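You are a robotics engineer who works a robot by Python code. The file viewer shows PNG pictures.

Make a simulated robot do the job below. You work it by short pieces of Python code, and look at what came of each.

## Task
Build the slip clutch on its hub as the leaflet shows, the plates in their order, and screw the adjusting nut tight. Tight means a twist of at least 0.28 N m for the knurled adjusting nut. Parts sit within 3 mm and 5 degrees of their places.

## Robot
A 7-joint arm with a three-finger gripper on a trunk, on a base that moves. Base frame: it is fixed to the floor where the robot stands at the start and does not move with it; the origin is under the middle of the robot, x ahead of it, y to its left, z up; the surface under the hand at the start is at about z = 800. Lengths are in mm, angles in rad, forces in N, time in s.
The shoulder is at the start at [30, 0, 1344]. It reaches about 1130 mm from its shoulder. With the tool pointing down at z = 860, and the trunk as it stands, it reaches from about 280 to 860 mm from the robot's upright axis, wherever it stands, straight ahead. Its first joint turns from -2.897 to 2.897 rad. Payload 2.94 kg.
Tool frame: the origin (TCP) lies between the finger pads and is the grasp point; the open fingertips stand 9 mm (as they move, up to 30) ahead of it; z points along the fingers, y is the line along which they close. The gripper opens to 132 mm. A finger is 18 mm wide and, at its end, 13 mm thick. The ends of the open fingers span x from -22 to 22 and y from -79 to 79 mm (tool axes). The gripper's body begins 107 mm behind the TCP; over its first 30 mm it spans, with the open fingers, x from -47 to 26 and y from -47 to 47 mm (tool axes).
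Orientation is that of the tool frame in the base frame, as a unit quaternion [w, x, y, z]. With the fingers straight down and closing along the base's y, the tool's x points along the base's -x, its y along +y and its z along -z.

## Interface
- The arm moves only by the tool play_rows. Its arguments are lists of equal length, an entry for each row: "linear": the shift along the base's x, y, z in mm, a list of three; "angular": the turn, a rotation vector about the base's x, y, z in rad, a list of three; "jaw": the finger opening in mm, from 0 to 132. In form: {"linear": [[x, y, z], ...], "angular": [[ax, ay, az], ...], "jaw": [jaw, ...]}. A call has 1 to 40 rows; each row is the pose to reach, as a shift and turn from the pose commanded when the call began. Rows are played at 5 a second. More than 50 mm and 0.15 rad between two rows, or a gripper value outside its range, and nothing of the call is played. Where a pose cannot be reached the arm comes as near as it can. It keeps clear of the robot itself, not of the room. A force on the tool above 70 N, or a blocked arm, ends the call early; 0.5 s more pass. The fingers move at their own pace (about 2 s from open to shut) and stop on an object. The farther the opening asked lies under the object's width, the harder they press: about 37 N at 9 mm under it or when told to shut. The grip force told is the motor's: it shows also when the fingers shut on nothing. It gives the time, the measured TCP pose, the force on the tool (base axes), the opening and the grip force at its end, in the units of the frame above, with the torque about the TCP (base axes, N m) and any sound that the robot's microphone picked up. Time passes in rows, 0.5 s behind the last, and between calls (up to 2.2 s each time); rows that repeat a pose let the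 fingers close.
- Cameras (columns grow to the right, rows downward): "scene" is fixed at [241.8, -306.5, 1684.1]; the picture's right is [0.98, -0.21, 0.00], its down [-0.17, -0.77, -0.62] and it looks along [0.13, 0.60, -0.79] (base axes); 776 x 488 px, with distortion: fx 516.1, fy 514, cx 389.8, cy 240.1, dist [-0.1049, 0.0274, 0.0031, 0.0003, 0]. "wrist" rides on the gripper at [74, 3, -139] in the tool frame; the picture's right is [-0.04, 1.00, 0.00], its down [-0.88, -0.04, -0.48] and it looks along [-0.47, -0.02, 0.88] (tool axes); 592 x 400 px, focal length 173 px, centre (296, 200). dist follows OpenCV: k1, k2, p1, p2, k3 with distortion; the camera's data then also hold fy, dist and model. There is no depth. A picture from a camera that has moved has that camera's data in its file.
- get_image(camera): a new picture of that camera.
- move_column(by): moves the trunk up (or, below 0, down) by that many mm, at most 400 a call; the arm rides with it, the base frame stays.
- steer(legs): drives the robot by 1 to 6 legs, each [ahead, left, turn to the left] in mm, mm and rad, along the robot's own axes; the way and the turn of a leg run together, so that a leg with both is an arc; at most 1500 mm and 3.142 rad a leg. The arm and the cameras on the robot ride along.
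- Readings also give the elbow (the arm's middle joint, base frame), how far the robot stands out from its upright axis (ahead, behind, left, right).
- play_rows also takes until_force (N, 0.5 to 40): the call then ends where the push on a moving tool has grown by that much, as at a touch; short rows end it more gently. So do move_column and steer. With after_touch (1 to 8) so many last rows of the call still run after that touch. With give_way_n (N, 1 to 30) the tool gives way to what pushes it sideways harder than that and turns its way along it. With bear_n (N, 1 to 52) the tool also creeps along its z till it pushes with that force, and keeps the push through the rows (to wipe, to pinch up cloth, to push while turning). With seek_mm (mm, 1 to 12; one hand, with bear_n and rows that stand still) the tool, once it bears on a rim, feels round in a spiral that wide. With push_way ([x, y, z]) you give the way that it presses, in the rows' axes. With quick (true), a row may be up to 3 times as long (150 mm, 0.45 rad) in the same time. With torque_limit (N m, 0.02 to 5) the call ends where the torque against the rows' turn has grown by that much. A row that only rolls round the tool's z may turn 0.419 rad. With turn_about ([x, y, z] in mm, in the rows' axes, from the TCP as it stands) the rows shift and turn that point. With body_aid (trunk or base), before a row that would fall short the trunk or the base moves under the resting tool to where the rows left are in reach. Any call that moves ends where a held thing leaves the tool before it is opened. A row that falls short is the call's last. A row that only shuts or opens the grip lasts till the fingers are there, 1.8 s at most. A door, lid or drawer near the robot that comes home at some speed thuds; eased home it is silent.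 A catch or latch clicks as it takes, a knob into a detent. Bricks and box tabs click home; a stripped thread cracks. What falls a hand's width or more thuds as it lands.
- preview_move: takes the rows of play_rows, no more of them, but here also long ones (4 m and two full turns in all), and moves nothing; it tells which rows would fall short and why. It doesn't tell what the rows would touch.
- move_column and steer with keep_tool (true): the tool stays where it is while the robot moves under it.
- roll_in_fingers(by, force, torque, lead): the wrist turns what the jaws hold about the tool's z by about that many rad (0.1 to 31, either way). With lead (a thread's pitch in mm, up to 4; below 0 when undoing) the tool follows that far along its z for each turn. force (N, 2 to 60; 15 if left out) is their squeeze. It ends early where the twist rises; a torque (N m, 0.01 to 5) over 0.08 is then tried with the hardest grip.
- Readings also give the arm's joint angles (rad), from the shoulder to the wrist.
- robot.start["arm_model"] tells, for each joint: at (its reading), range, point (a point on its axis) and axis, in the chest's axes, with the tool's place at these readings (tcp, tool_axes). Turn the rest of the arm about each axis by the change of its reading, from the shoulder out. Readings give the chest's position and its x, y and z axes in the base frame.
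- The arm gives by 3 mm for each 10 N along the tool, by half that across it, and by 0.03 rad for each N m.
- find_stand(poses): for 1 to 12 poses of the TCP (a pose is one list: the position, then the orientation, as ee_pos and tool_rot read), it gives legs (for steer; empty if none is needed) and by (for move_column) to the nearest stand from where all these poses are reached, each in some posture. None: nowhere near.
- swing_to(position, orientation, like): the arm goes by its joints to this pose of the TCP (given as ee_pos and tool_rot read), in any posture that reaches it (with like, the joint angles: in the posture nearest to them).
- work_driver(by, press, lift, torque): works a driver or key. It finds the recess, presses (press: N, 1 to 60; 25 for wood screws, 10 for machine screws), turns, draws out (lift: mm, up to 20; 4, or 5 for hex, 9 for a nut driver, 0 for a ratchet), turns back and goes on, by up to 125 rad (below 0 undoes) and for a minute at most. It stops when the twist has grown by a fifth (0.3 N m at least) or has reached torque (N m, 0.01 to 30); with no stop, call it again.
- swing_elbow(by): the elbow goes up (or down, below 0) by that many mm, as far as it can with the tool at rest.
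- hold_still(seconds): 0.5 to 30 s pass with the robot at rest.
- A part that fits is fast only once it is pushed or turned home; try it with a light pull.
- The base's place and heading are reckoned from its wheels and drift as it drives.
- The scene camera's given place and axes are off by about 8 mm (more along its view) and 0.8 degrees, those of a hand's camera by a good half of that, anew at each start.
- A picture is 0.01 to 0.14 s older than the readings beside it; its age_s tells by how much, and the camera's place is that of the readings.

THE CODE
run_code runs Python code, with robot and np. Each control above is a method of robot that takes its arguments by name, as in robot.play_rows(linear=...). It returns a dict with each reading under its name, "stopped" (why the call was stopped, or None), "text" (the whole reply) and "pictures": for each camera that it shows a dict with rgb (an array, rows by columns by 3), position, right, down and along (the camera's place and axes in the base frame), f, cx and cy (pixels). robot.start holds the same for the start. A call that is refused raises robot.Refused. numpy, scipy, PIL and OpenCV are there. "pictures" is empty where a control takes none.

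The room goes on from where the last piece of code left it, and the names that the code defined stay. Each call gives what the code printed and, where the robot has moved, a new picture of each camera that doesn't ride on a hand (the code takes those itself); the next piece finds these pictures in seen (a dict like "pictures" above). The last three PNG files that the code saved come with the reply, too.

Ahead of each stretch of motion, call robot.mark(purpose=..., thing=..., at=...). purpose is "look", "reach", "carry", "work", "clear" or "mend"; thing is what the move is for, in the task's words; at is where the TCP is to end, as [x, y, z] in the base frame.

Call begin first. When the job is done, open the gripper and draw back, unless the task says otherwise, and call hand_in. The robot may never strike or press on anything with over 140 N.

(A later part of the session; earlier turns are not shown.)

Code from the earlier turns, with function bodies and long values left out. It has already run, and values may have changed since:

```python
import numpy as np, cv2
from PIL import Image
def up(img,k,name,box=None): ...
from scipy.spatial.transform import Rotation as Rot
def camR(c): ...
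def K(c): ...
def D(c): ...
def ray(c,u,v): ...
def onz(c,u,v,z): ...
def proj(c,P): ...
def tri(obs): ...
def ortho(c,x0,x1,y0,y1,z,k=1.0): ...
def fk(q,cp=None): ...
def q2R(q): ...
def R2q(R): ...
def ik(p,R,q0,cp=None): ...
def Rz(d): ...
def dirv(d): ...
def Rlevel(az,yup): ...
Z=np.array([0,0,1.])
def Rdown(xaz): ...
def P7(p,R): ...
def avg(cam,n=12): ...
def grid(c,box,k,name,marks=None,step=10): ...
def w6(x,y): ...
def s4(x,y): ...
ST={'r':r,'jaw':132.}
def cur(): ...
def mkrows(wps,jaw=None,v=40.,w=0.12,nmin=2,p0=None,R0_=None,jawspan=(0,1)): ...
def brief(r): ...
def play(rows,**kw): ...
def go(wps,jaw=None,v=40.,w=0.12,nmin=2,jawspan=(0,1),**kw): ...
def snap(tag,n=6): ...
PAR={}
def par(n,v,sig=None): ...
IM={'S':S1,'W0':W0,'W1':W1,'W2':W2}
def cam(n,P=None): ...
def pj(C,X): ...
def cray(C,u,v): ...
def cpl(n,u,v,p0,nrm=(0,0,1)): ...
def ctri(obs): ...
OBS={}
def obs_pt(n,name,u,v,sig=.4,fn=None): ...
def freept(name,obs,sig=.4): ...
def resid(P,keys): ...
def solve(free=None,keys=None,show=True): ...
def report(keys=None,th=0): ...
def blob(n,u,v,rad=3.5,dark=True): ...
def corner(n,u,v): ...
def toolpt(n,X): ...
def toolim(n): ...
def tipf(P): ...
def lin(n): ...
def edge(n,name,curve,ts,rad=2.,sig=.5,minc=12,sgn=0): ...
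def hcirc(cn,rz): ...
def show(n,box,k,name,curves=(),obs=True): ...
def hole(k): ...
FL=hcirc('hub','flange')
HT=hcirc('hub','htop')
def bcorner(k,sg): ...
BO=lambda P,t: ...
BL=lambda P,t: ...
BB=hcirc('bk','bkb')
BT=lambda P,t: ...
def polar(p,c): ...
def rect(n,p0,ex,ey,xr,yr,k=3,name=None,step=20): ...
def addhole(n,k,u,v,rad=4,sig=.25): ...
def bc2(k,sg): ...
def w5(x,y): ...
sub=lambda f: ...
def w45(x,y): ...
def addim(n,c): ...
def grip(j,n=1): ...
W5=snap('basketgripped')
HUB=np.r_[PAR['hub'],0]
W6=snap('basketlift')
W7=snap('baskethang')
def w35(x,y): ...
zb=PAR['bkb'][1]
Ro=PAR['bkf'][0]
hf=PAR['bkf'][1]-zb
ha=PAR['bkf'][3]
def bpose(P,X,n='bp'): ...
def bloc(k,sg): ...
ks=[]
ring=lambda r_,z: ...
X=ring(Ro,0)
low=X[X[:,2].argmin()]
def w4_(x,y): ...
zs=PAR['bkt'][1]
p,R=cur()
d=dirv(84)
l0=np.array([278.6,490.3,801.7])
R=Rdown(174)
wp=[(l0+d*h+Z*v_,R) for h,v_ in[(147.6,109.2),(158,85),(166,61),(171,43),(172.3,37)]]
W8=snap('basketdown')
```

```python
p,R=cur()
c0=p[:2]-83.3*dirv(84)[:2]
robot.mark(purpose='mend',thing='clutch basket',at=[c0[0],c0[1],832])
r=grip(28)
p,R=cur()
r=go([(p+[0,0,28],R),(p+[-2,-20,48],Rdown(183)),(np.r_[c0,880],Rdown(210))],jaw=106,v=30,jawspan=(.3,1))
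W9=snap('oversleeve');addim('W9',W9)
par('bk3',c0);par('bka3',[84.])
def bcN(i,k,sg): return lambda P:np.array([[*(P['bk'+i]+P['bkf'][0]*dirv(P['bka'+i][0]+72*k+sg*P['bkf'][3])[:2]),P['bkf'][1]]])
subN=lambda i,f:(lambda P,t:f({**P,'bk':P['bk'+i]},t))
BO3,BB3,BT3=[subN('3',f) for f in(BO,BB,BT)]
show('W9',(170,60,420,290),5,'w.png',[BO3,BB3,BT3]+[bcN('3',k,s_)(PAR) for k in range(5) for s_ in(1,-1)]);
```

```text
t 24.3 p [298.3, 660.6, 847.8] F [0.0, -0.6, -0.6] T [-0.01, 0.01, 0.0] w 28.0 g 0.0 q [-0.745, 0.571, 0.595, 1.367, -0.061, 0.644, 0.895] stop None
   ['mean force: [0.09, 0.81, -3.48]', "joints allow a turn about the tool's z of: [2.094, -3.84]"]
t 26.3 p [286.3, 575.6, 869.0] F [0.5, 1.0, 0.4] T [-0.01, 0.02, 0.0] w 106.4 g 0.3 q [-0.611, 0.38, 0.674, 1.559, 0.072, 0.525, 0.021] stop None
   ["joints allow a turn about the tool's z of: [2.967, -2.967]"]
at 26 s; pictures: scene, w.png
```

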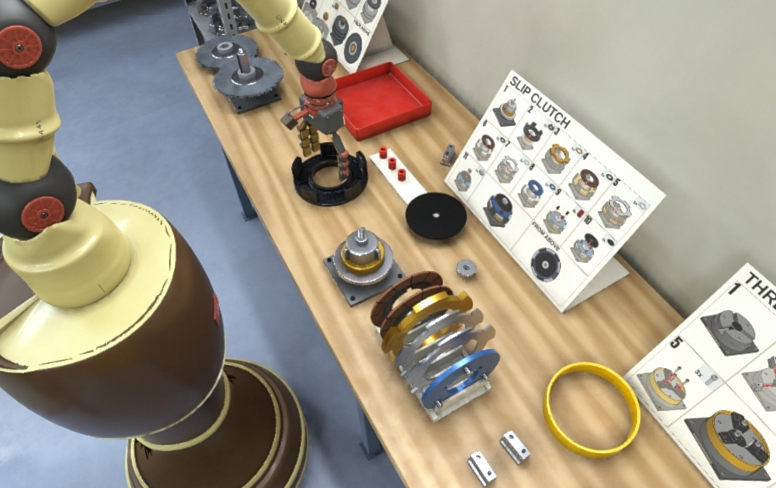

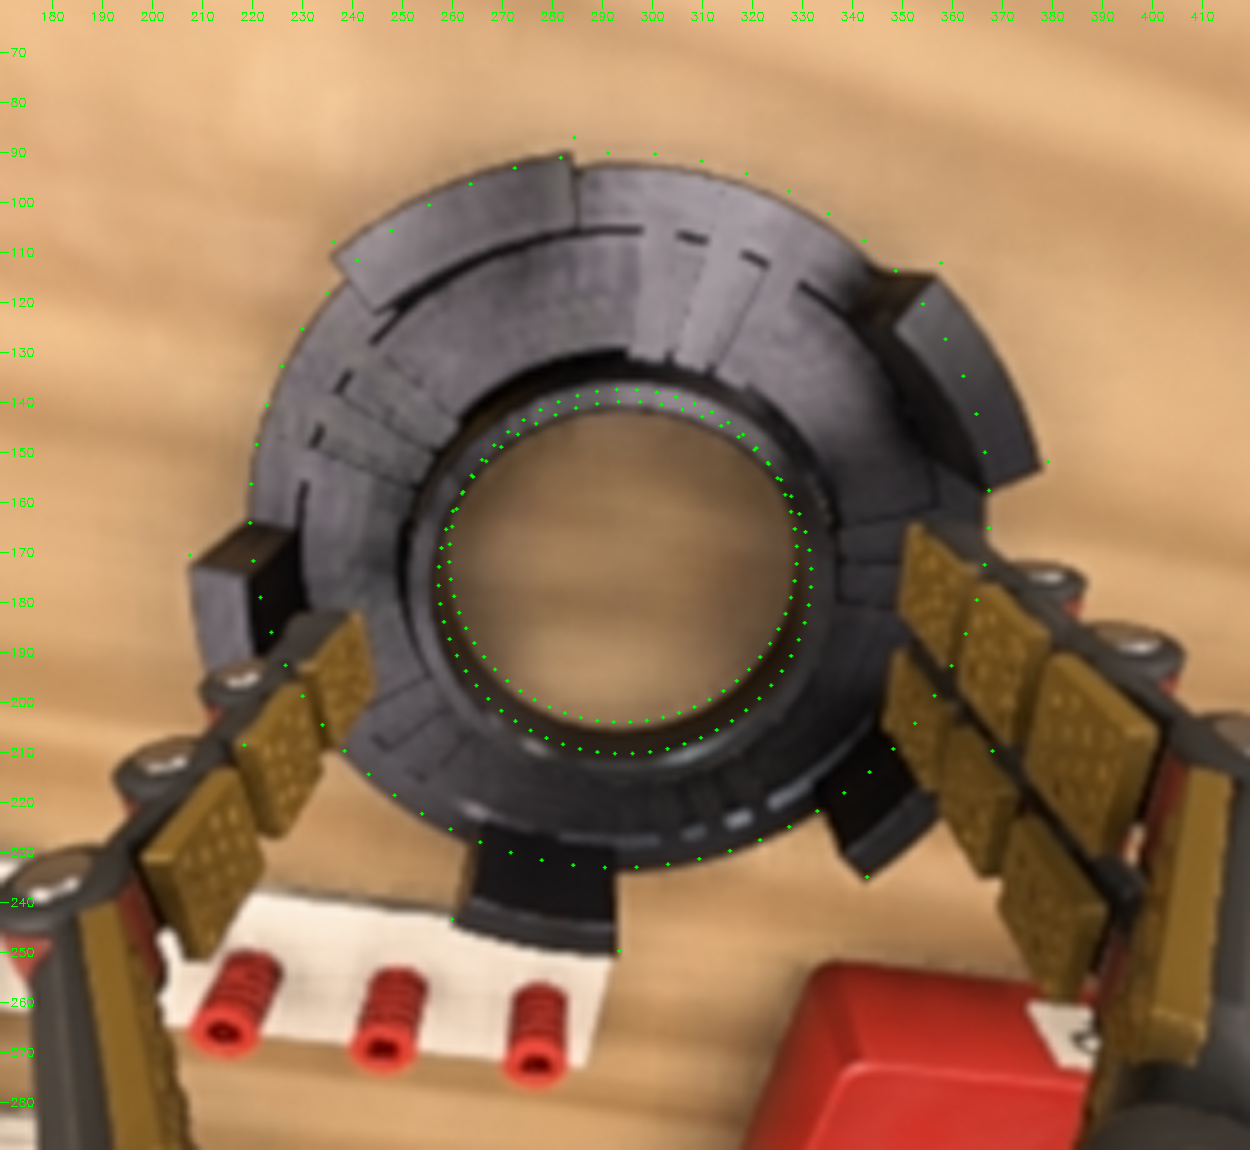

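```python
def w5b(x,y): return (170+x/5-.5,60+y/5-.5)
for k,sg,xy in[(1,-1,(1043,468)),(1,1,(935,274)),(2,-1,(572,150)),(2,1,(331,256)),(3,-1,(189,570)),(4,1,(616,957)),(4,-1,(453,924)),(0,-1,(866,883))]:
    obs_pt('W9','c%d%d'%(k,sg),*w5b(*xy),.5,bcN('3',k,sg))
for it in range(2):
    solve(free=['bk3','bka3','dp_W9'],keys=[k for k in OBS if k[0]=='W9'],show=False)
    edge('W9','bo',BO3,np.r_[175:212:5,246:282:5,30:66:5],minc=25);edge('W9','bb',BB3,np.r_[-40:100:8],minc=25);edge('W9','bt',BT3,np.r_[160:260:8],minc=20)
solve(free=['bk3','bka3','dp_W9'],keys=[k for k in OBS if k[0]=='W9']);report([k for k in OBS if k[0]=='W9'])
def tool_est(n):
    # tool pose from the refined camera pose of picture n
    C=cam(n);T=cam('TN');R=C['R']@T['R'].T;return C['p']-R@T['p'],R
ws=[n for n in IM if n[0]=='W' and 'ee' in IM[n]]
tl=[toolim(n) for n in ws];TN=dict(tl[0])
for k in('position','right','down','along'):TN[k]=np.mean([t[k] for t in tl],0)
print(TN['position'],np.std([t['position'] for t in tl],0),np.std([t['along'] for t in tl],0)*1e3,np.std([t['right'] for t in tl],0)*1e3)
IM['TN']=TN
pe,Re=tool_est('W9');print(pe,cur()[0],Rot.from_matrix(Re@Rdown(210).T).as_rotvec(degrees=True),Rot.from_matrix(cur()[1]@Rdown(210).T).as_rotvec(degrees=True))
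```

```text
bk3 [289.4, 576.19] +- [0.7, 0.75]
bka3 [84.21] +- [0.22]
dp_W9 [0.0, 0.0, -0.41, 0.0, 0.0, -0.0] +- [0.5, 0.5, 0.3, 0.0, 0.0, 0.0]
[(('W9', 'c1-1'), 2, 0.16), (('W9', 'c11'), 2, 0.44), (('W9', 'c2-1'), 2, 0.36), (('W9', 'c21'), 2, 0.45), (('W9', 'c3-1'), 2, 0.74), (('W9', 'c41'), 2, 0.41), (('W9', 'c4-1'), 2, 0.35), (('W9', 'c0-1'), 2, 0.16), (('W9', 'bo'), 19, 0.56), (('W9', 'bb'), 13, 0.2), (('W9', 'bt'), 8, 0.87)]
[  73.91    3.44 -139.77] [0.6  0.61 0.54] [1.1  1.23 0.57] [1.32 0.07 1.15]
[285.85 574.49 869.35] [286.3 575.6 869. ] [1.62 1.34 0.33] [1.53 1.36 0.27]
at 26 s; pictures: none, as the robot has not moved
```

```python
CMD={}
def sync(): CMD['p'],CMD['R']=cur()
sync()
def play(rows,**kw):
    p0,R0c=CMD['p'].copy(),CMD['R'].copy()
    r=robot.play_rows(**rows,**kw);ST['r']=r;ST['jaw']=rows['jaw'][-1];brief(r)
    if r['stopped'] is None and not any(k in kw for k in('give_way_n','bear_n')):
        CMD['p']=p0+np.array(rows['linear'][-1]);CMD['R']=Rot.from_rotvec(rows['angular'][-1]).as_matrix()@R0c
    elif r['stopped'] is not None and 'after_touch' not in kw and not any(k in kw for k in('give_way_n','bear_n')):
        L=np.vstack([[0,0,0],rows['linear']]);Aa=np.vstack([[0,0,0],rows['angular']]);t=np.linspace(0,len(L)-1,2000)
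        LL=np.stack([np.interp(t,np.arange(len(L)),L[:,i]) for i in range(3)],1);j=np.linalg.norm(LL+p0-cur()[0],axis=1).argmin()
        CMD['p']=p0+LL[j];CMD['R']=Rot.from_rotvec([np.interp(t[j],np.arange(len(L)),Aa[:,i]) for i in range(3)]).as_matrix()@R0c
    else: sync()
    p,R=cur();print('   meas-cmd',p-CMD['p'],Rot.from_matrix(R@CMD['R'].T).as_rotvec(degrees=True))
    return r
def go(wps,jaw=None,v=40.,w=0.12,nmin=2,jawspan=(0,1),**kw):
    return play(mkrows(wps,jaw,v,w,nmin,p0=CMD['p'],R0_=CMD['R'],jawspan=jawspan),**kw)
c3=np.r_[PAR['bk3'],0]+np.r_[cur()[0][:2]-pe[:2],0]*.5
rows=mkrows([(c3+Z*850,Rdown(210.2)),(c3+Z*832,Rdown(210.2)),(c3+Z*822,Rdown(210.2))],v=4,w=.03,p0=CMD['p'],R0_=CMD['R'])
r=play(rows,until_force=4)
W10=snap('atsleeve');addim('W10',W10)
show('W10',(150,60,430,300),4.5,'w.png',[BO3,BB3,BT3]+[bcN('3',k,s_)(PAR) for k in range(5) for s_ in(1,-1)]);
```

```text
t 29.4 p [289.5, 578.1, 829.4] F [1.0, 1.2, 1.0] T [0.04, 0.03, -0.03] w 106.4 g 0.5 q [-0.627, 0.449, 0.698, 1.524, 0.0, 0.459, 0.101] stop stopped in row 13: the force on the tool changed by as much as was asked; the commanded pose now lies on the row's line, as far along as the tool got
   ["joints allow a turn about the tool's z of: [2.793, -2.967]", "stopped in row 13: the force on the tool changed by as much as was asked; the commanded pose now lies on the row's line, as far along as the tool got"]
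   meas-cmd [-0.13  1.35  0.  ] [ 0.09 -0.33 -0.04]
at 29 s; pictures: scene, w.png
```

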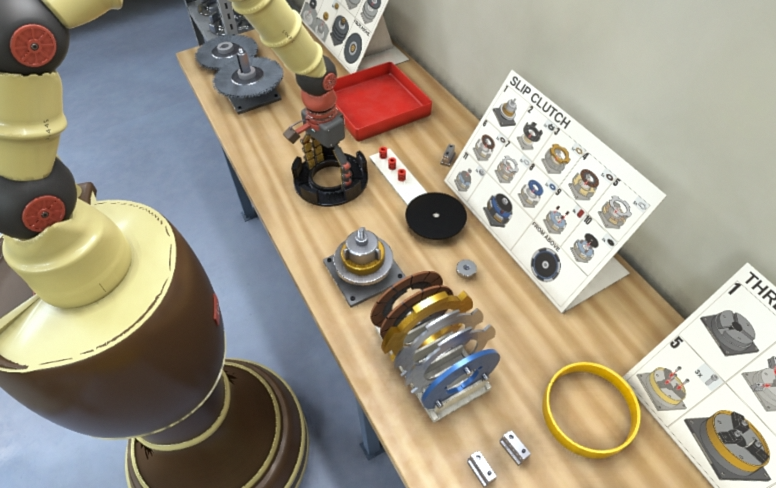

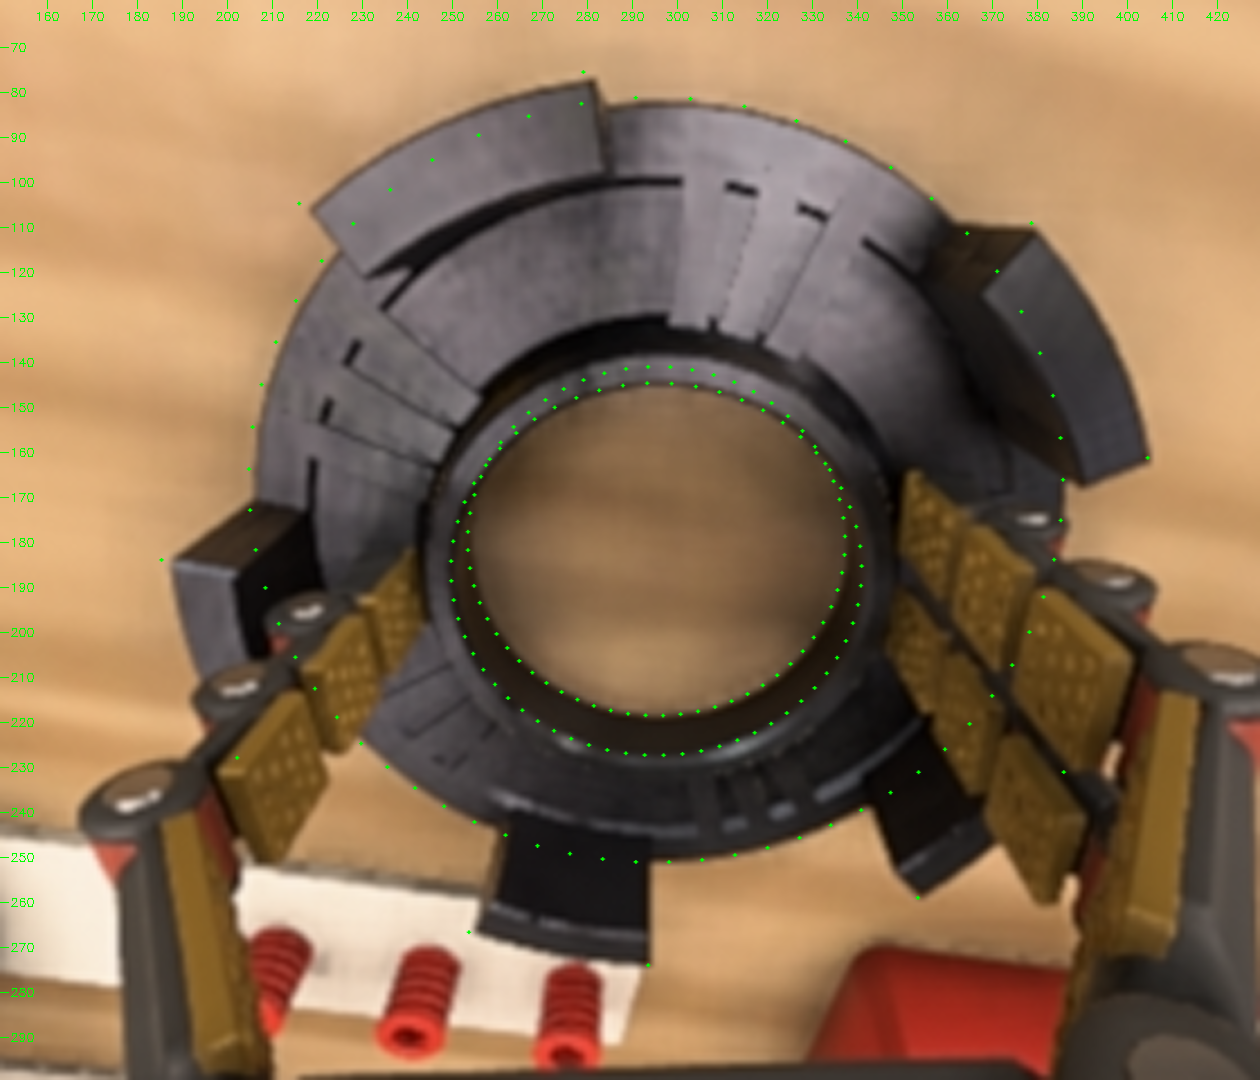

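```python
r=play(dict(linear=[[0,0,2.3],[0,0,2.3]],angular=[[0,0,0]]*2,jaw=[103,0]))
W11=snap('sleevegrip');addim('W11',W11)
if 94<r['gripper_width']<106:
    robot.mark(purpose='carry',thing='clutch basket',at=(HUB+Z*878).tolist())
    r=go([(CMD['p']+Z*10,None)],v=5,nmin=4)
    W12=snap('sleevelift');addim('W12',W12)
    Image.fromarray(np.hstack([grid(W11,(170,60,420,290),3.5,None),grid(W12,(170,60,420,290),3.5,None)])).save('a.png')
```

```text
t 30.8 p [289.5, 575.8, 833.8] F [-3.7, 2.8, 1.4] T [0.79, 0.48, 0.43] w 101.9 g 36.0 q [-0.627, 0.447, 0.695, 1.522, -0.003, 0.471, 0.11] stop None
   ["joints allow a turn about the tool's z of: [2.793, -2.967]"]
   meas-cmd [-0.13 -0.95  2.1 ] [-0.11 -0.03 -0.29]
t 32.0 p [287.8, 575.7, 836.2] F [-0.2, 0.6, -20.1] T [0.01, -0.01, 0.01] w 101.9 g 35.6 q [-0.627, 0.435, 0.695, 1.532, 0.002, 0.473, 0.101] stop None
   ["joints allow a turn about the tool's z of: [2.793, -2.967]"]
   meas-cmd [-1.83 -1.05 -5.5 ] [ 0.    0.   -0.29]
at 32 s; pictures: scene, a.png
```

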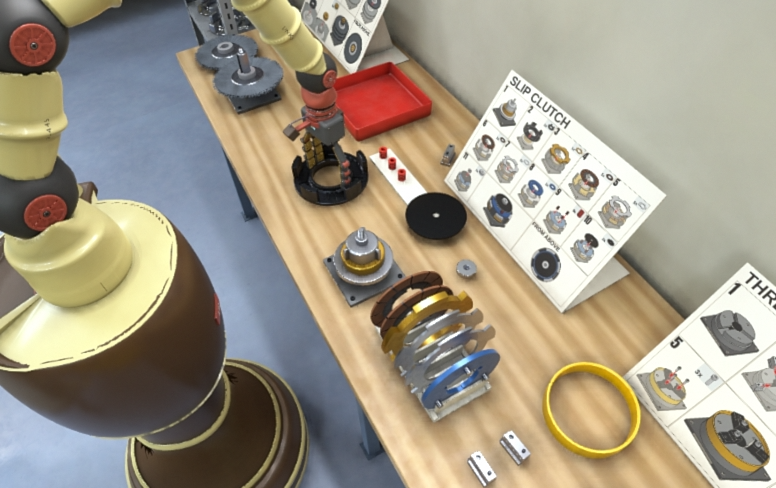

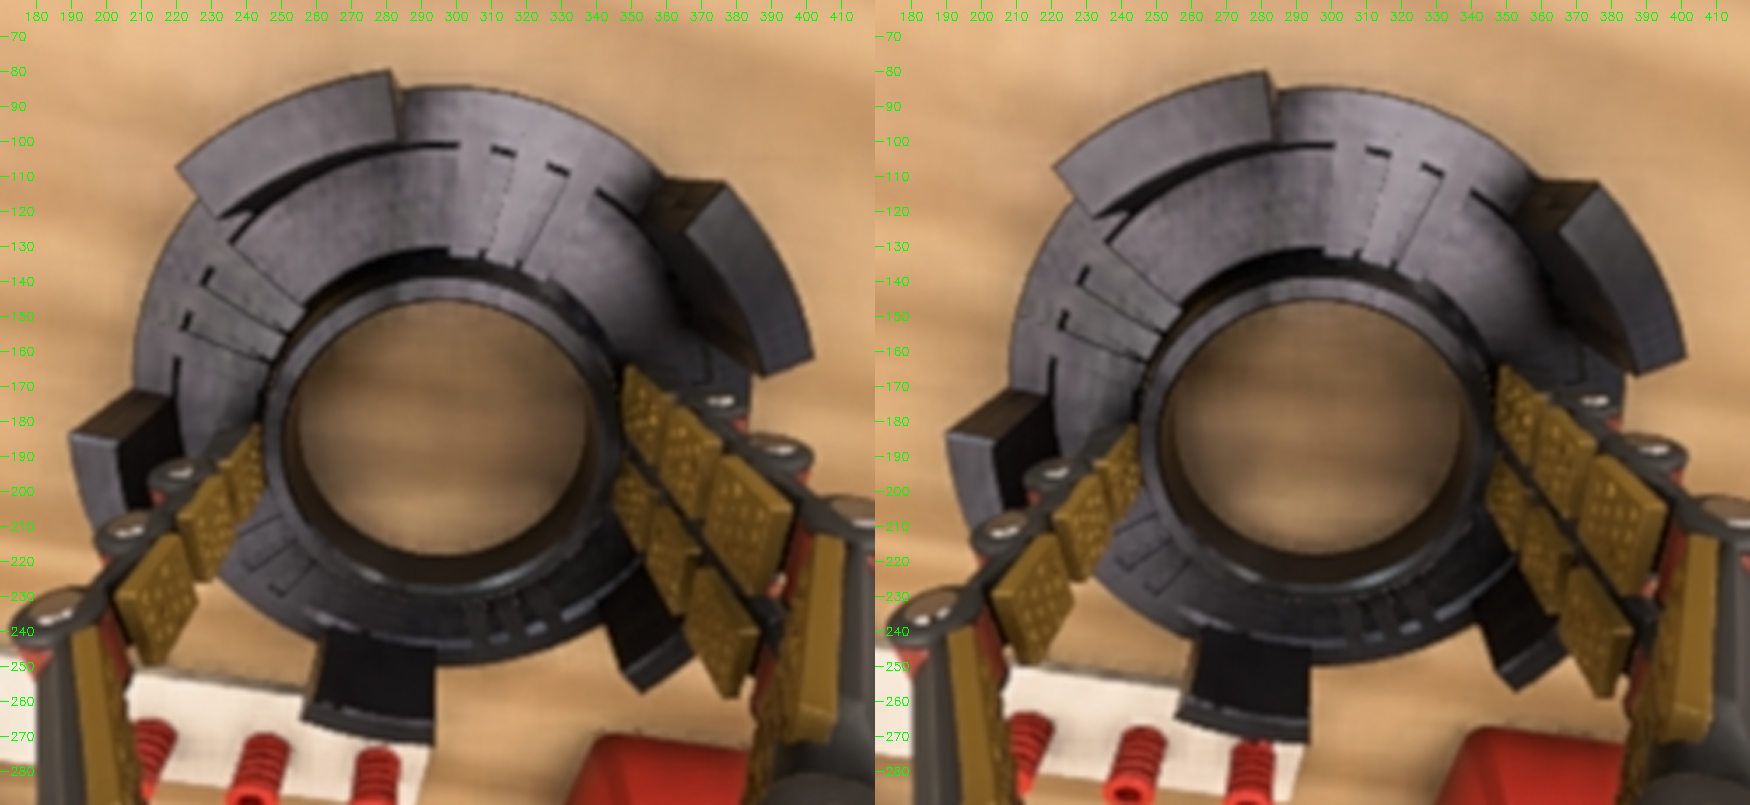

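```python
p=CMD['p']
r=go([(p+[2,-6,55],Rdown(209)),(np.r_[300,470,985],Rdown(203)),(HUB+Z*990,Rdown(197))],v=28)
W13=snap('basketoverhub');addim('W13',W13)
KEYS=lambda P,z=898: np.array([np.r_[P['hub']+r_*dirv(P['base'][1]+60+120*k)[:2],z] for k in range(3) for r_ in(31,34,37)])
show('W13',(150,60,430,300),4.5,'w.png',[FL,HT,KEYS(PAR)]);
```

```text
t 35.5 p [318.9, 295.0, 992.5] F [0.0, -1.2, -19.2] T [-0.01, -0.03, -0.02] w 101.9 g 34.7 q [-0.084, 0.049, 0.63, 1.808, 0.002, 0.646, -0.209] stop None
   ["joints allow a turn about the tool's z of: [3.142, -2.793]"]
   meas-cmd [0.61 1.19 2.5 ] [ 0.02 -0.11 -0.2 ]
at 35 s; pictures: scene, w.png
```

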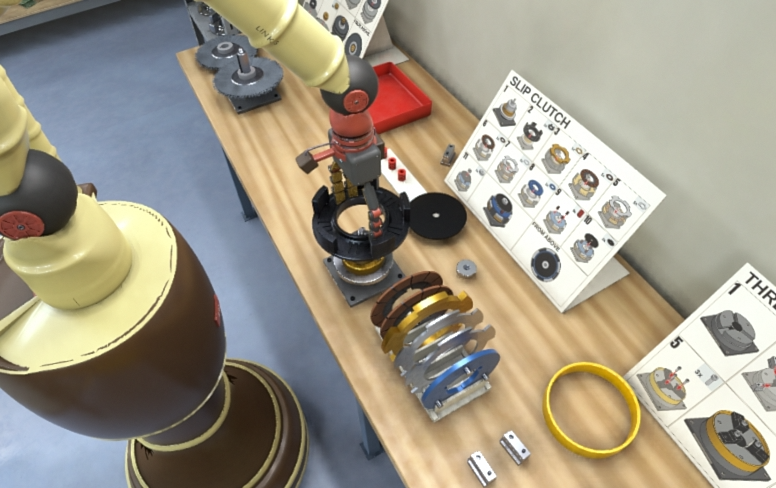

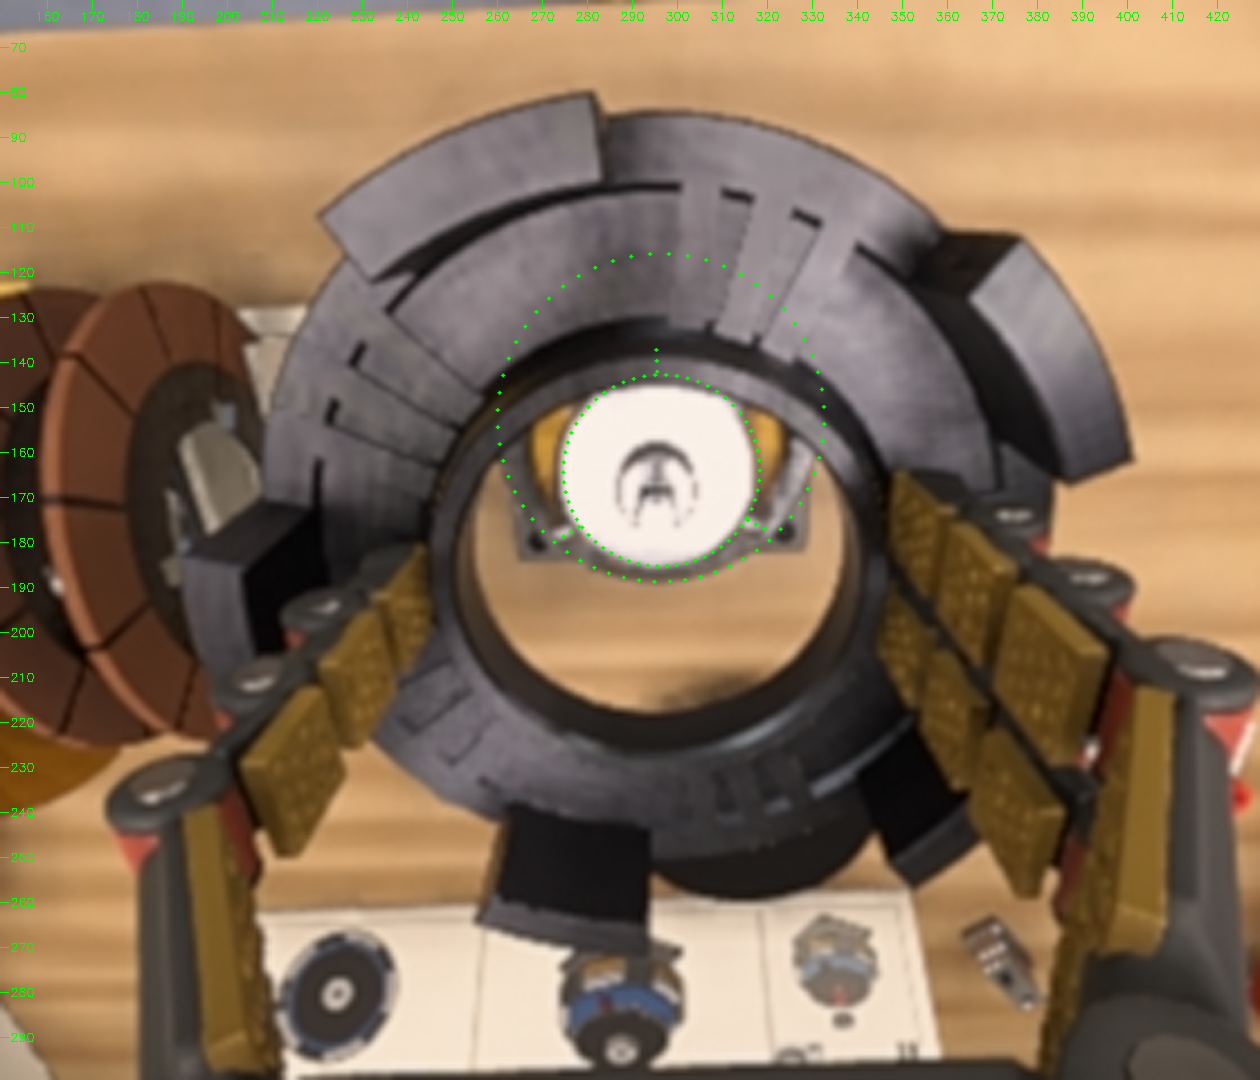

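```python
def w45b(x,y): return (150+x/4.5-.5,60+y/4.5-.5)
for k,sg,xy in[(1,-1,(1153,461)),(1,1,(1037,229)),(2,-1,(596,79)),(2,1,(310,210)),(3,-1,(172,564)),(4,1,(649,965)),(4,-1,(476,930)),(0,-1,(921,896))]:
    obs_pt('W10','c%d%d'%(k,sg),*w45b(*xy),.5,bcN('3',k,sg))
for it in range(2):
    solve(free=['dp_W10','bk3','bka3'],keys=[k for k in OBS if k[0] in('W9','W10')],show=False)
    edge('W10','bo',BO3,np.r_[175:212:5,246:282:5,30:66:5],minc=25);edge('W10','bb',BB3,np.r_[-40:100:8],minc=25)
edge('W13','ht',HT,np.r_[-30:60:8,90:150:8,245:300:8],minc=20)
addhole('W13',2,269,180,3.5,.5);addhole('W13',3,324.3,178,3.5,.5)
for k in [k for k in OBS if k[1]=='bt' and k[0] in('W3','W4','W9')]:OBS.pop(k)
import time;t=time.time()
used=lambda:[n for n in PAR if not n.startswith('dp_') or any(k[0]==n[3:] for k in OBS)]
solve(free=used(),show=['he_t','he_r','wk','hub','base','flange','htop','bkf','bko','bkb','bkt','tip','dp_W13']);report(th=.45);print(time.time()-t)
def addT(n):
    c=dict(IM['TN']);c['rgb']=IM[n]['rgb'];c.pop('g',None);IM['T'+n[1:]]=c;return 'T'+n[1:]
addT('W13')
zb=PAR['bkb'][1];Ro=PAR['bkf'][0];hf=PAR['bkf'][1]-zb;ha=PAR['bkf'][3]
Rb=Rdown(197).T
def bpose(P,X): return P['bp'][:3]+np.atleast_2d(X)@(Rot.from_rotvec(P['bp'][3:]).as_matrix()@Rb).T
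def bloc(k,sg): return np.r_[Ro*dirv(71+72*k+sg*ha)[:2],hf]
par('bp',[0,0,32,0,0,0])
for k,sg,xy in[(1,-1,(1135,461)),(1,1,(1021,234)),(2,-1,(593,90)),(2,1,(318,215)),(3,-1,(181,559)),(4,1,(649,954)),(4,-1,(476,919)),(0,-1,(912,887))]:
    obs_pt('T13','c%d%d'%(k,sg),*w45b(*xy),.5,lambda P,k=k,sg=sg:bpose(P,bloc(k,sg)))
rg=lambda r_,z:(lambda P,t:bpose(P,np.stack([r_*np.cos(np.radians(t)),r_*np.sin(np.radians(t)),np.full(len(t),z)],1)))
kk=lambda n:[k for k in OBS if k[0]==n]
for it in range(2):
    solve(free=['bp'],keys=kk('T13'),show=False)
    edge('T13','bo',rg(Ro,PAR['bko'][1]-zb),np.r_[162:199:5,233:269:5],minc=20);edge('T13','bb',rg(PAR['bkb'][0],0),np.r_[-53:90:8],minc=25)
solve(free=['bp'],keys=kk('T13'));report(kk('T13'));print(np.degrees(PAR['bp'][3:]))
for k in kk('T13'):OBS.pop(k)
BP=PAR.pop('bp');pe,Re=tool_est('W13');print(pe,cur()[0],pe+Re@BP[:3])
```

```text
he_t [-1.63, 0.85, 0.85] +- [0.45, 0.6, 1.42]
he_r [-0.004, 0.0048, -0.0019] +- [0.0021, 0.0018, 0.0019]
wk [-0.1, -0.12, -0.0] +- [0.3, 0.36, 0.15]
tip [8.84, 66.05, -0.34] +- [0.97, 0.45, 0.24]
hub [318.79, 293.77] +- [0.8, 0.53]
base [76.02, 16.86, 812.62] +- [0.2, 0.17, 1.58]
flange [59.2, 847.49] +- [0.18, 1.71]
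htop [29.95, 897.24] +- [0.13, 1.59]
bkf [89.2, 842.21, 86.07, 14.21] +- [0.21, 1.49, 0.22, 0.06]
bko [89.0, 808.7] +- [0.01, 1.52]
bkb [43.87, 801.72] +- [0.21, 1.51]
bkt [43.0, 818.4] +- [0.01, 1.55]
dp_W13 [-0.14, 0.21, 0.05, 0.0, 0.0, 0.0] +- [0.45, 0.44, 0.48, 0.0, 0.0, 0.0]
[(('S', 'stud'), 2, 0.92), (('W2', 'ht'), 22, 0.46), (('S', 'ht'), 24, 0.78), (('W2', 'bf0a'), 2, 0.47), (('W2', 'bf0b'), 2, 0.48), (('W2', 'bf3b'), 2, 0.46), (('W1', 'bf4a'), 2, 0.67), (('S', 'bf3b'), 2, 0.79), (('W9', 'c3-1'), 2, 0.46), (('W9', 'bo'), 19, 0.53), (('W10', 'c2-1'), 2, 0.57), (('W10', 'c41'), 2, 0.53), (('W10', 'bo'), 22, 0.5)]
11.783111333847046
bp [-1.35, -0.28, 31.81, 0.0, 0.01, -0.0] +- [0.09, 0.11, 0.19, 0.0, 0.0, 0.0]
[(('T13', 'c1-1'), 2, 0.14), (('T13', 'c11'), 2, 0.4), (('T13', 'c2-1'), 2, 0.15), (('T13', 'c21'), 2, 0.11), (('T13', 'c3-1'), 2, 0.26), (('T13', 'c41'), 2, 0.15), (('T13', 'c4-1'), 2, 0.48), (('T13', 'c0-1'), 2, 0.25), (('T13', 'bo'), 15, 0.52), (('T13', 'bb'), 16, 0.17)]
[ 0.02  0.48 -0.07]
[318.25 293.91 990.92] [318.9 295.  992.5] [319.64 294.07 959.12]
at 35 s; pictures: none, as the robot has not moved
```

```python
HUB=np.r_[PAR['hub'],0]
tg=HUB-Rdown(197)@np.r_[BP[:2],0]
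r=go([(tg+Z*906,Rdown(197))],v=22)
W14=snap('basketoverbush');addim('W14',W14)
for it in range(2):
    edge('W14','ht',HT,np.r_[-30:60:8,90:180:8,215:300:8],minc=20)
    solve(free=['dp_W14'],keys=kk('W14'),show=it)
pe,Re=tool_est('W14');print(pe,cur()[0],pe+Re@BP[:3])
show('W14',(220,110,370,250),8,'w.png',[HT,KEYS(PAR)]);
```

```text
t 37.1 p [316.2, 292.9, 906.7] F [-0.5, -0.2, -19.1] T [0.01, 0.03, 0.02] w 101.9 g 35.4 q [-0.08, 0.171, 0.717, 1.77, 0.005, 0.476, -0.216] stop None
   ["joints allow a turn about the tool's z of: [3.142, -2.793]"]
   meas-cmd [-1.22 -0.74  0.7 ] [ 0.03 -0.23 -0.2 ]
Traceback (most recent call last):
  File "code34", line 8, in <module>
    solve(free=['dp_W14'],keys=kk('W14'),show=it)
    ~~~~~^^^^^^^^^^^^^^^^^^^^^^^^^^^^^^^^^^^^^^^^
  File "code11", line 76, in solve
    if show is True or (show and n in show): print(n,np.round(PAR[n],4 if np.abs(PAR[n]).max()<.1 else 2).tolist(),'+-',np.round(SD[n],4 if np.abs(PAR[n]).max()<.1 else 2).tolist())
                                 ^^^^^^^^^
TypeError: argument of type 'int' is not iterable
at 37 s; pictures: scene
```

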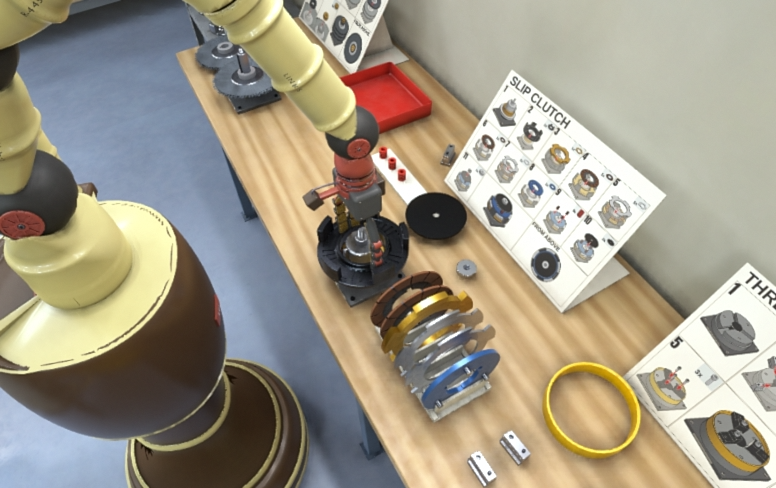

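```python
pe,Re=tool_est('W14');print(pe,cur()[0],pe+Re@BP[:3],PAR['dp_W14']);report(kk('W14'))
show('W14',(220,110,370,250),8,'w.png',[HT,KEYS(PAR)]);
```

```text
[316.69 292.95 904.97] [316.2 292.9 906.7] [318.02 293.17 873.16] [-0.3   0.69 -0.71  0.    0.01  0.  ]
[(('W14', 'ht'), 31, 0.61)]
at 37 s; pictures: w.png
```

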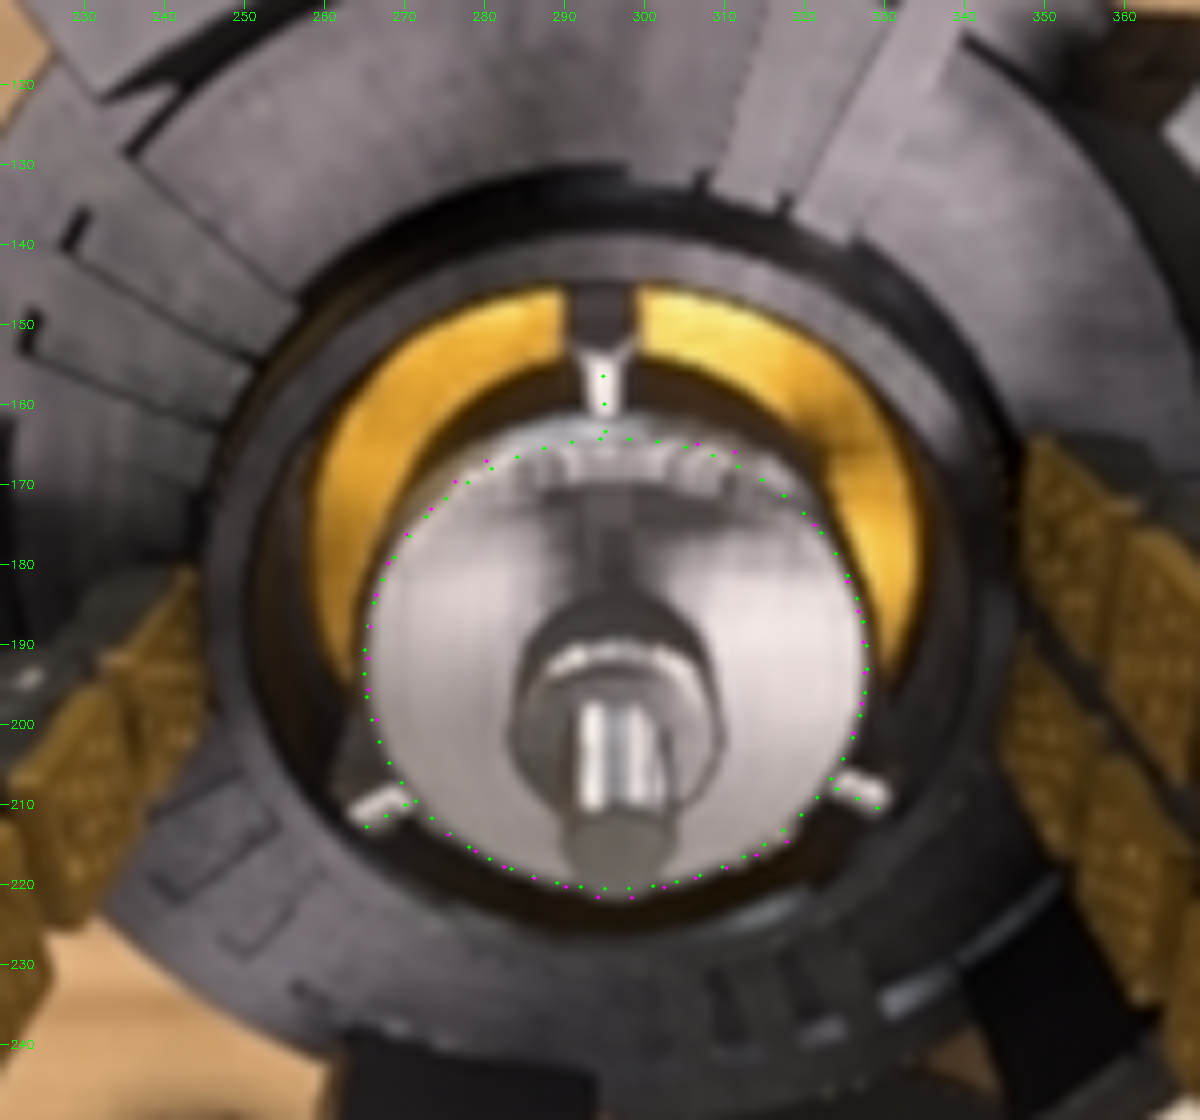

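```python
tg=CMD['p']+[.5,.4,0];tg[2]=0
r=go([(tg+Z*900,None),(tg+Z*872,None)],v=3,until_force=14)
W15=snap('basketseated');addim('W15',W15)
show('W15',(170,60,420,290),4,'w.png',[HT,KEYS(PAR)]);
```

```text
t 39.0 p [317.1, 294.7, 896.9] F [0.3, -0.8, -16.0] T [0.02, -0.07, 0.0] w 101.6 g 34.6 q [-0.08, 0.188, 0.726, 1.759, 0.005, 0.457, -0.216] stop stopped in row 7: the force on the tool changed by as much as was asked; the commanded pose now lies on the row's line, as far along as the tool got
   ["joints allow a turn about the tool's z of: [3.142, -2.793]", "stopped in row 7: the force on the tool changed by as much as was asked; the commanded pose now lies on the row's line, as far along as the tool got"]
   meas-cmd [-0.82  0.66  0.  ] [ 0.05 -0.34 -0.2 ]
at 39 s; pictures: scene, w.png
```

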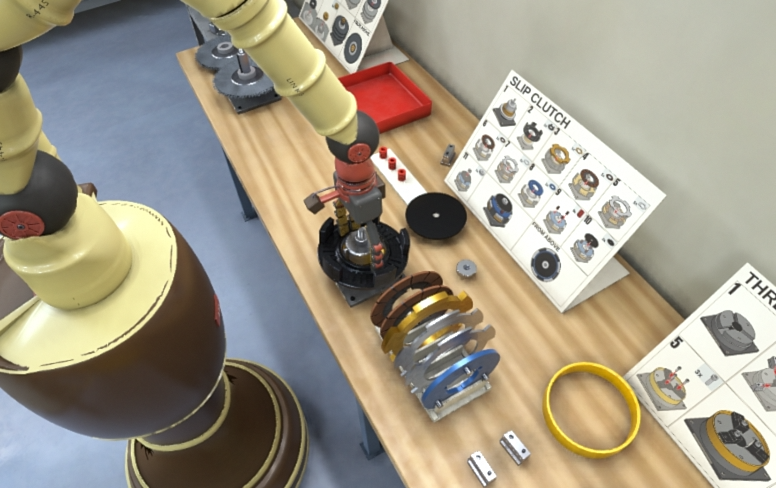

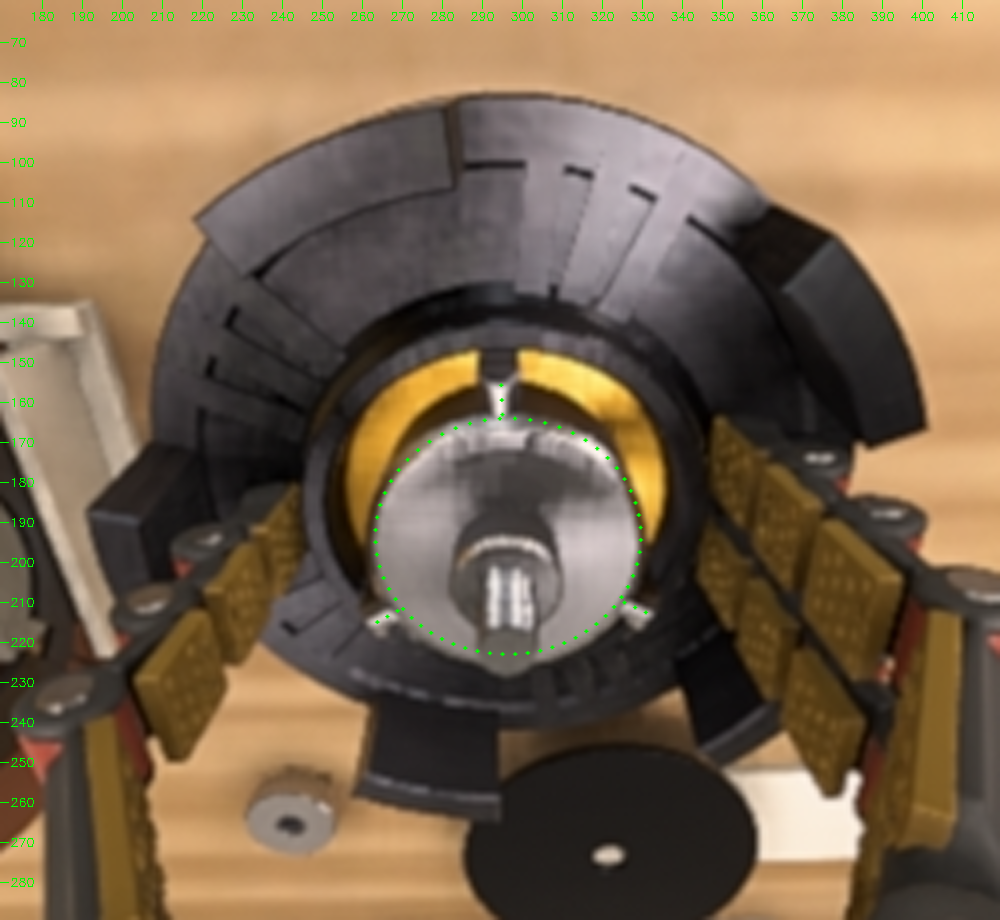

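```python
addT('W15')
def w4b(x,y): return (170+x/4-.5,60+y/4-.5)
def fitbasket(T,pts,x0):
    par('bp',x0)
    for k,sg,uv in pts: obs_pt(T,'c%d%d'%(k,sg),*uv,.5,lambda P,k=k,sg=sg:bpose(P,bloc(k,sg)))
    for it in range(2):
        solve(free=['bp'],keys=kk(T),show=False)
        edge(T,'bo',rg(Ro,PAR['bko'][1]-zb),np.r_[162:199:5,233:269:5],minc=20)
    solve(free=['bp'],keys=kk(T));report(kk(T));print(np.degrees(PAR['bp'][3:]))
    for k in kk(T):OBS.pop(k)
    return PAR.pop('bp')
BP2=fitbasket('T15',[(k,sg,w4b(*xy)) for k,sg,xy in[(1,-1,(929,429)),(1,1,(836,234)),(2,-1,(443,107)),(2,1,(193,218)),(3,-1,(88,510)),(4,1,(501,822)),(4,-1,(355,794)),(0,-1,(714,767))]],BP)
for it in range(2):
    edge('W15','ht',HT,np.r_[-30:0:8,30:60:8,90:180:8,215:300:8],minc=20,rad=2.5)
    solve(free=['dp_W15'],keys=kk('W15'),show=False)
pe,Re=tool_est('W15');print(pe,cur()[0],PAR['dp_W15'])
for a in(17,107,197,287):
    X=pe+Re@bpose({'bp':BP2},np.r_[43.8*dirv(a)[:2],0])[0];print(a,polar(X,PAR['hub']),X[2])
grid(W15,(230,120,360,245),9,'a.png');
```

```text
bp [-0.03, -0.39, 34.26, -0.0, 0.12, -0.0] +- [0.13, 0.14, 0.27, 0.0, 0.0, 0.0]
[(('T15', 'c1-1'), 2, 0.42), (('T15', 'c11'), 2, 0.22), (('T15', 'c2-1'), 2, 0.29), (('T15', 'c21'), 2, 0.11), (('T15', 'c3-1'), 2, 0.55), (('T15', 'c41'), 2, 0.86), (('T15', 'c4-1'), 2, 0.55), (('T15', 'c0-1'), 2, 1.02), (('T15', 'bo'), 14, 0.66)]
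[-0.04  6.98 -0.18]
[319.83 293.62 896.68] [317.1 294.7 896.9] [ 0.28 -0.12 -0.1   0.   -0.   -0.  ]
17 (44.7, 15.9) 857.3515026712598
107 (43.0, 105.4) 862.4801979886853
197 (42.3, -162.0) 867.47108099986
287 (44.6, -71.5) 862.3423856824344
at 39 s; pictures: a.png
```

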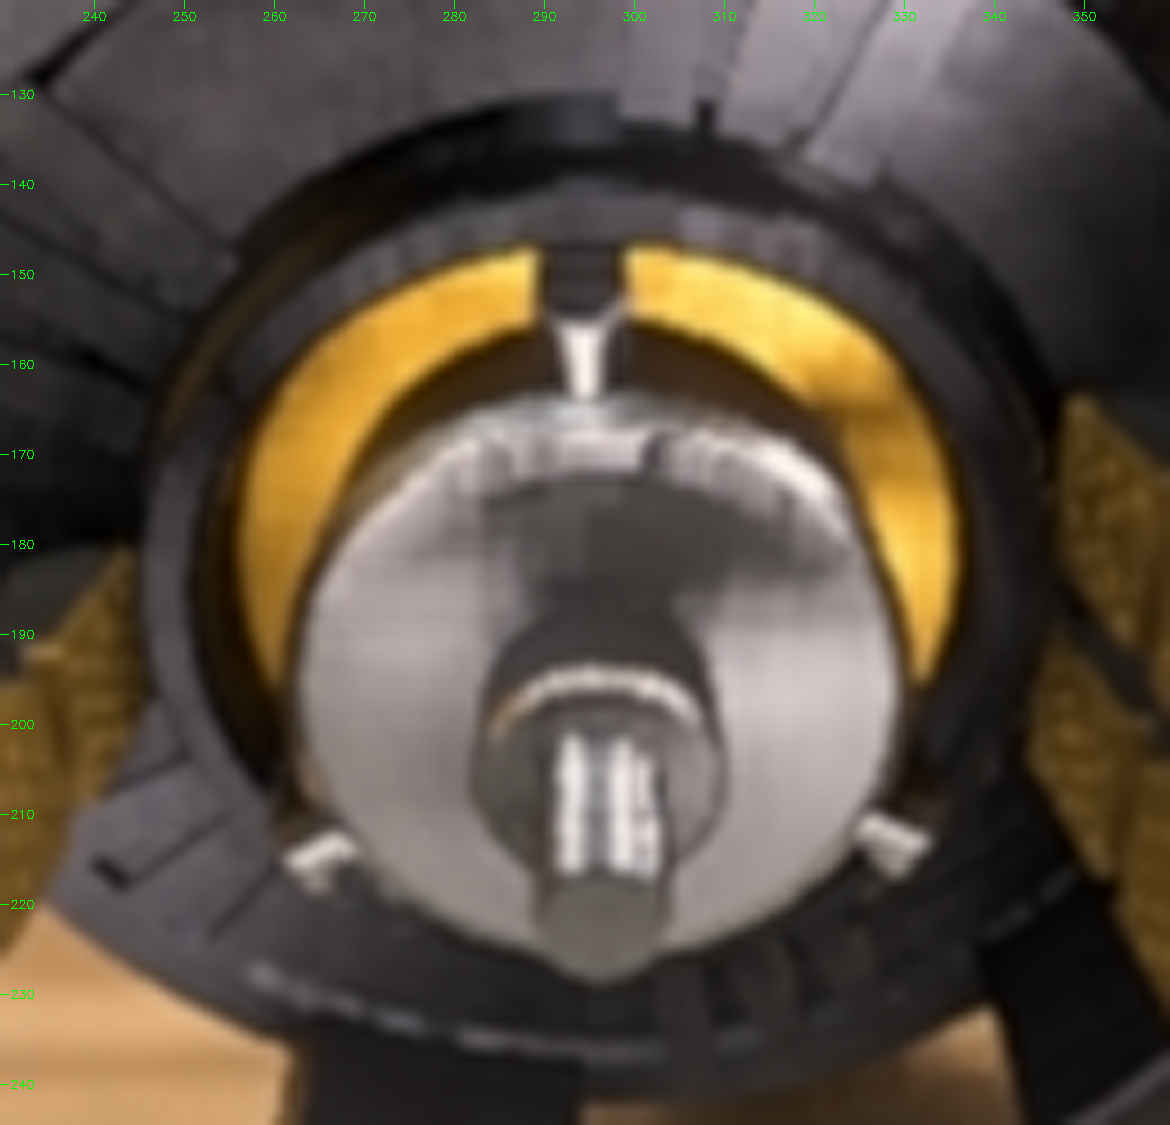

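```python
A=dirv(16.86);B=dirv(106.86)
p=CMD['p'].copy()
r=go([(p-1.7*A+.5*B+Z*.3,None),(p-1.8*A+.5*B-Z*3,None),(p-1.2*A+.5*B-Z*10,None),(p-1.0*A+.5*B-Z*20,None)],v=2,until_force=12)
W16=snap('basketseated');addim('W16',W16)
show('W16',(170,60,420,290),4,'w.png',[HT,KEYS(PAR)]);
```

```text
t 40.7 p [317.8, 292.8, 899.5] F [3.0, 1.1, -17.5] T [0.04, -0.16, 0.01] w 101.0 g 33.4 q [-0.08, 0.176, 0.728, 1.77, 0.009, 0.445, -0.223] stop stopped in row 6: the force on the tool changed by as much as was asked; the commanded pose now lies on the row's line, as far along as the tool got
   ["joints allow a turn about the tool's z of: [3.142, -2.793]", "stopped in row 6: the force on the tool changed by as much as was asked; the commanded pose now lies on the row's line, as far along as the tool got"]
   meas-cmd [ 0.61 -1.23  2.42] [ 0.36 -0.87 -0.09]
at 41 s; pictures: scene, w.png
```

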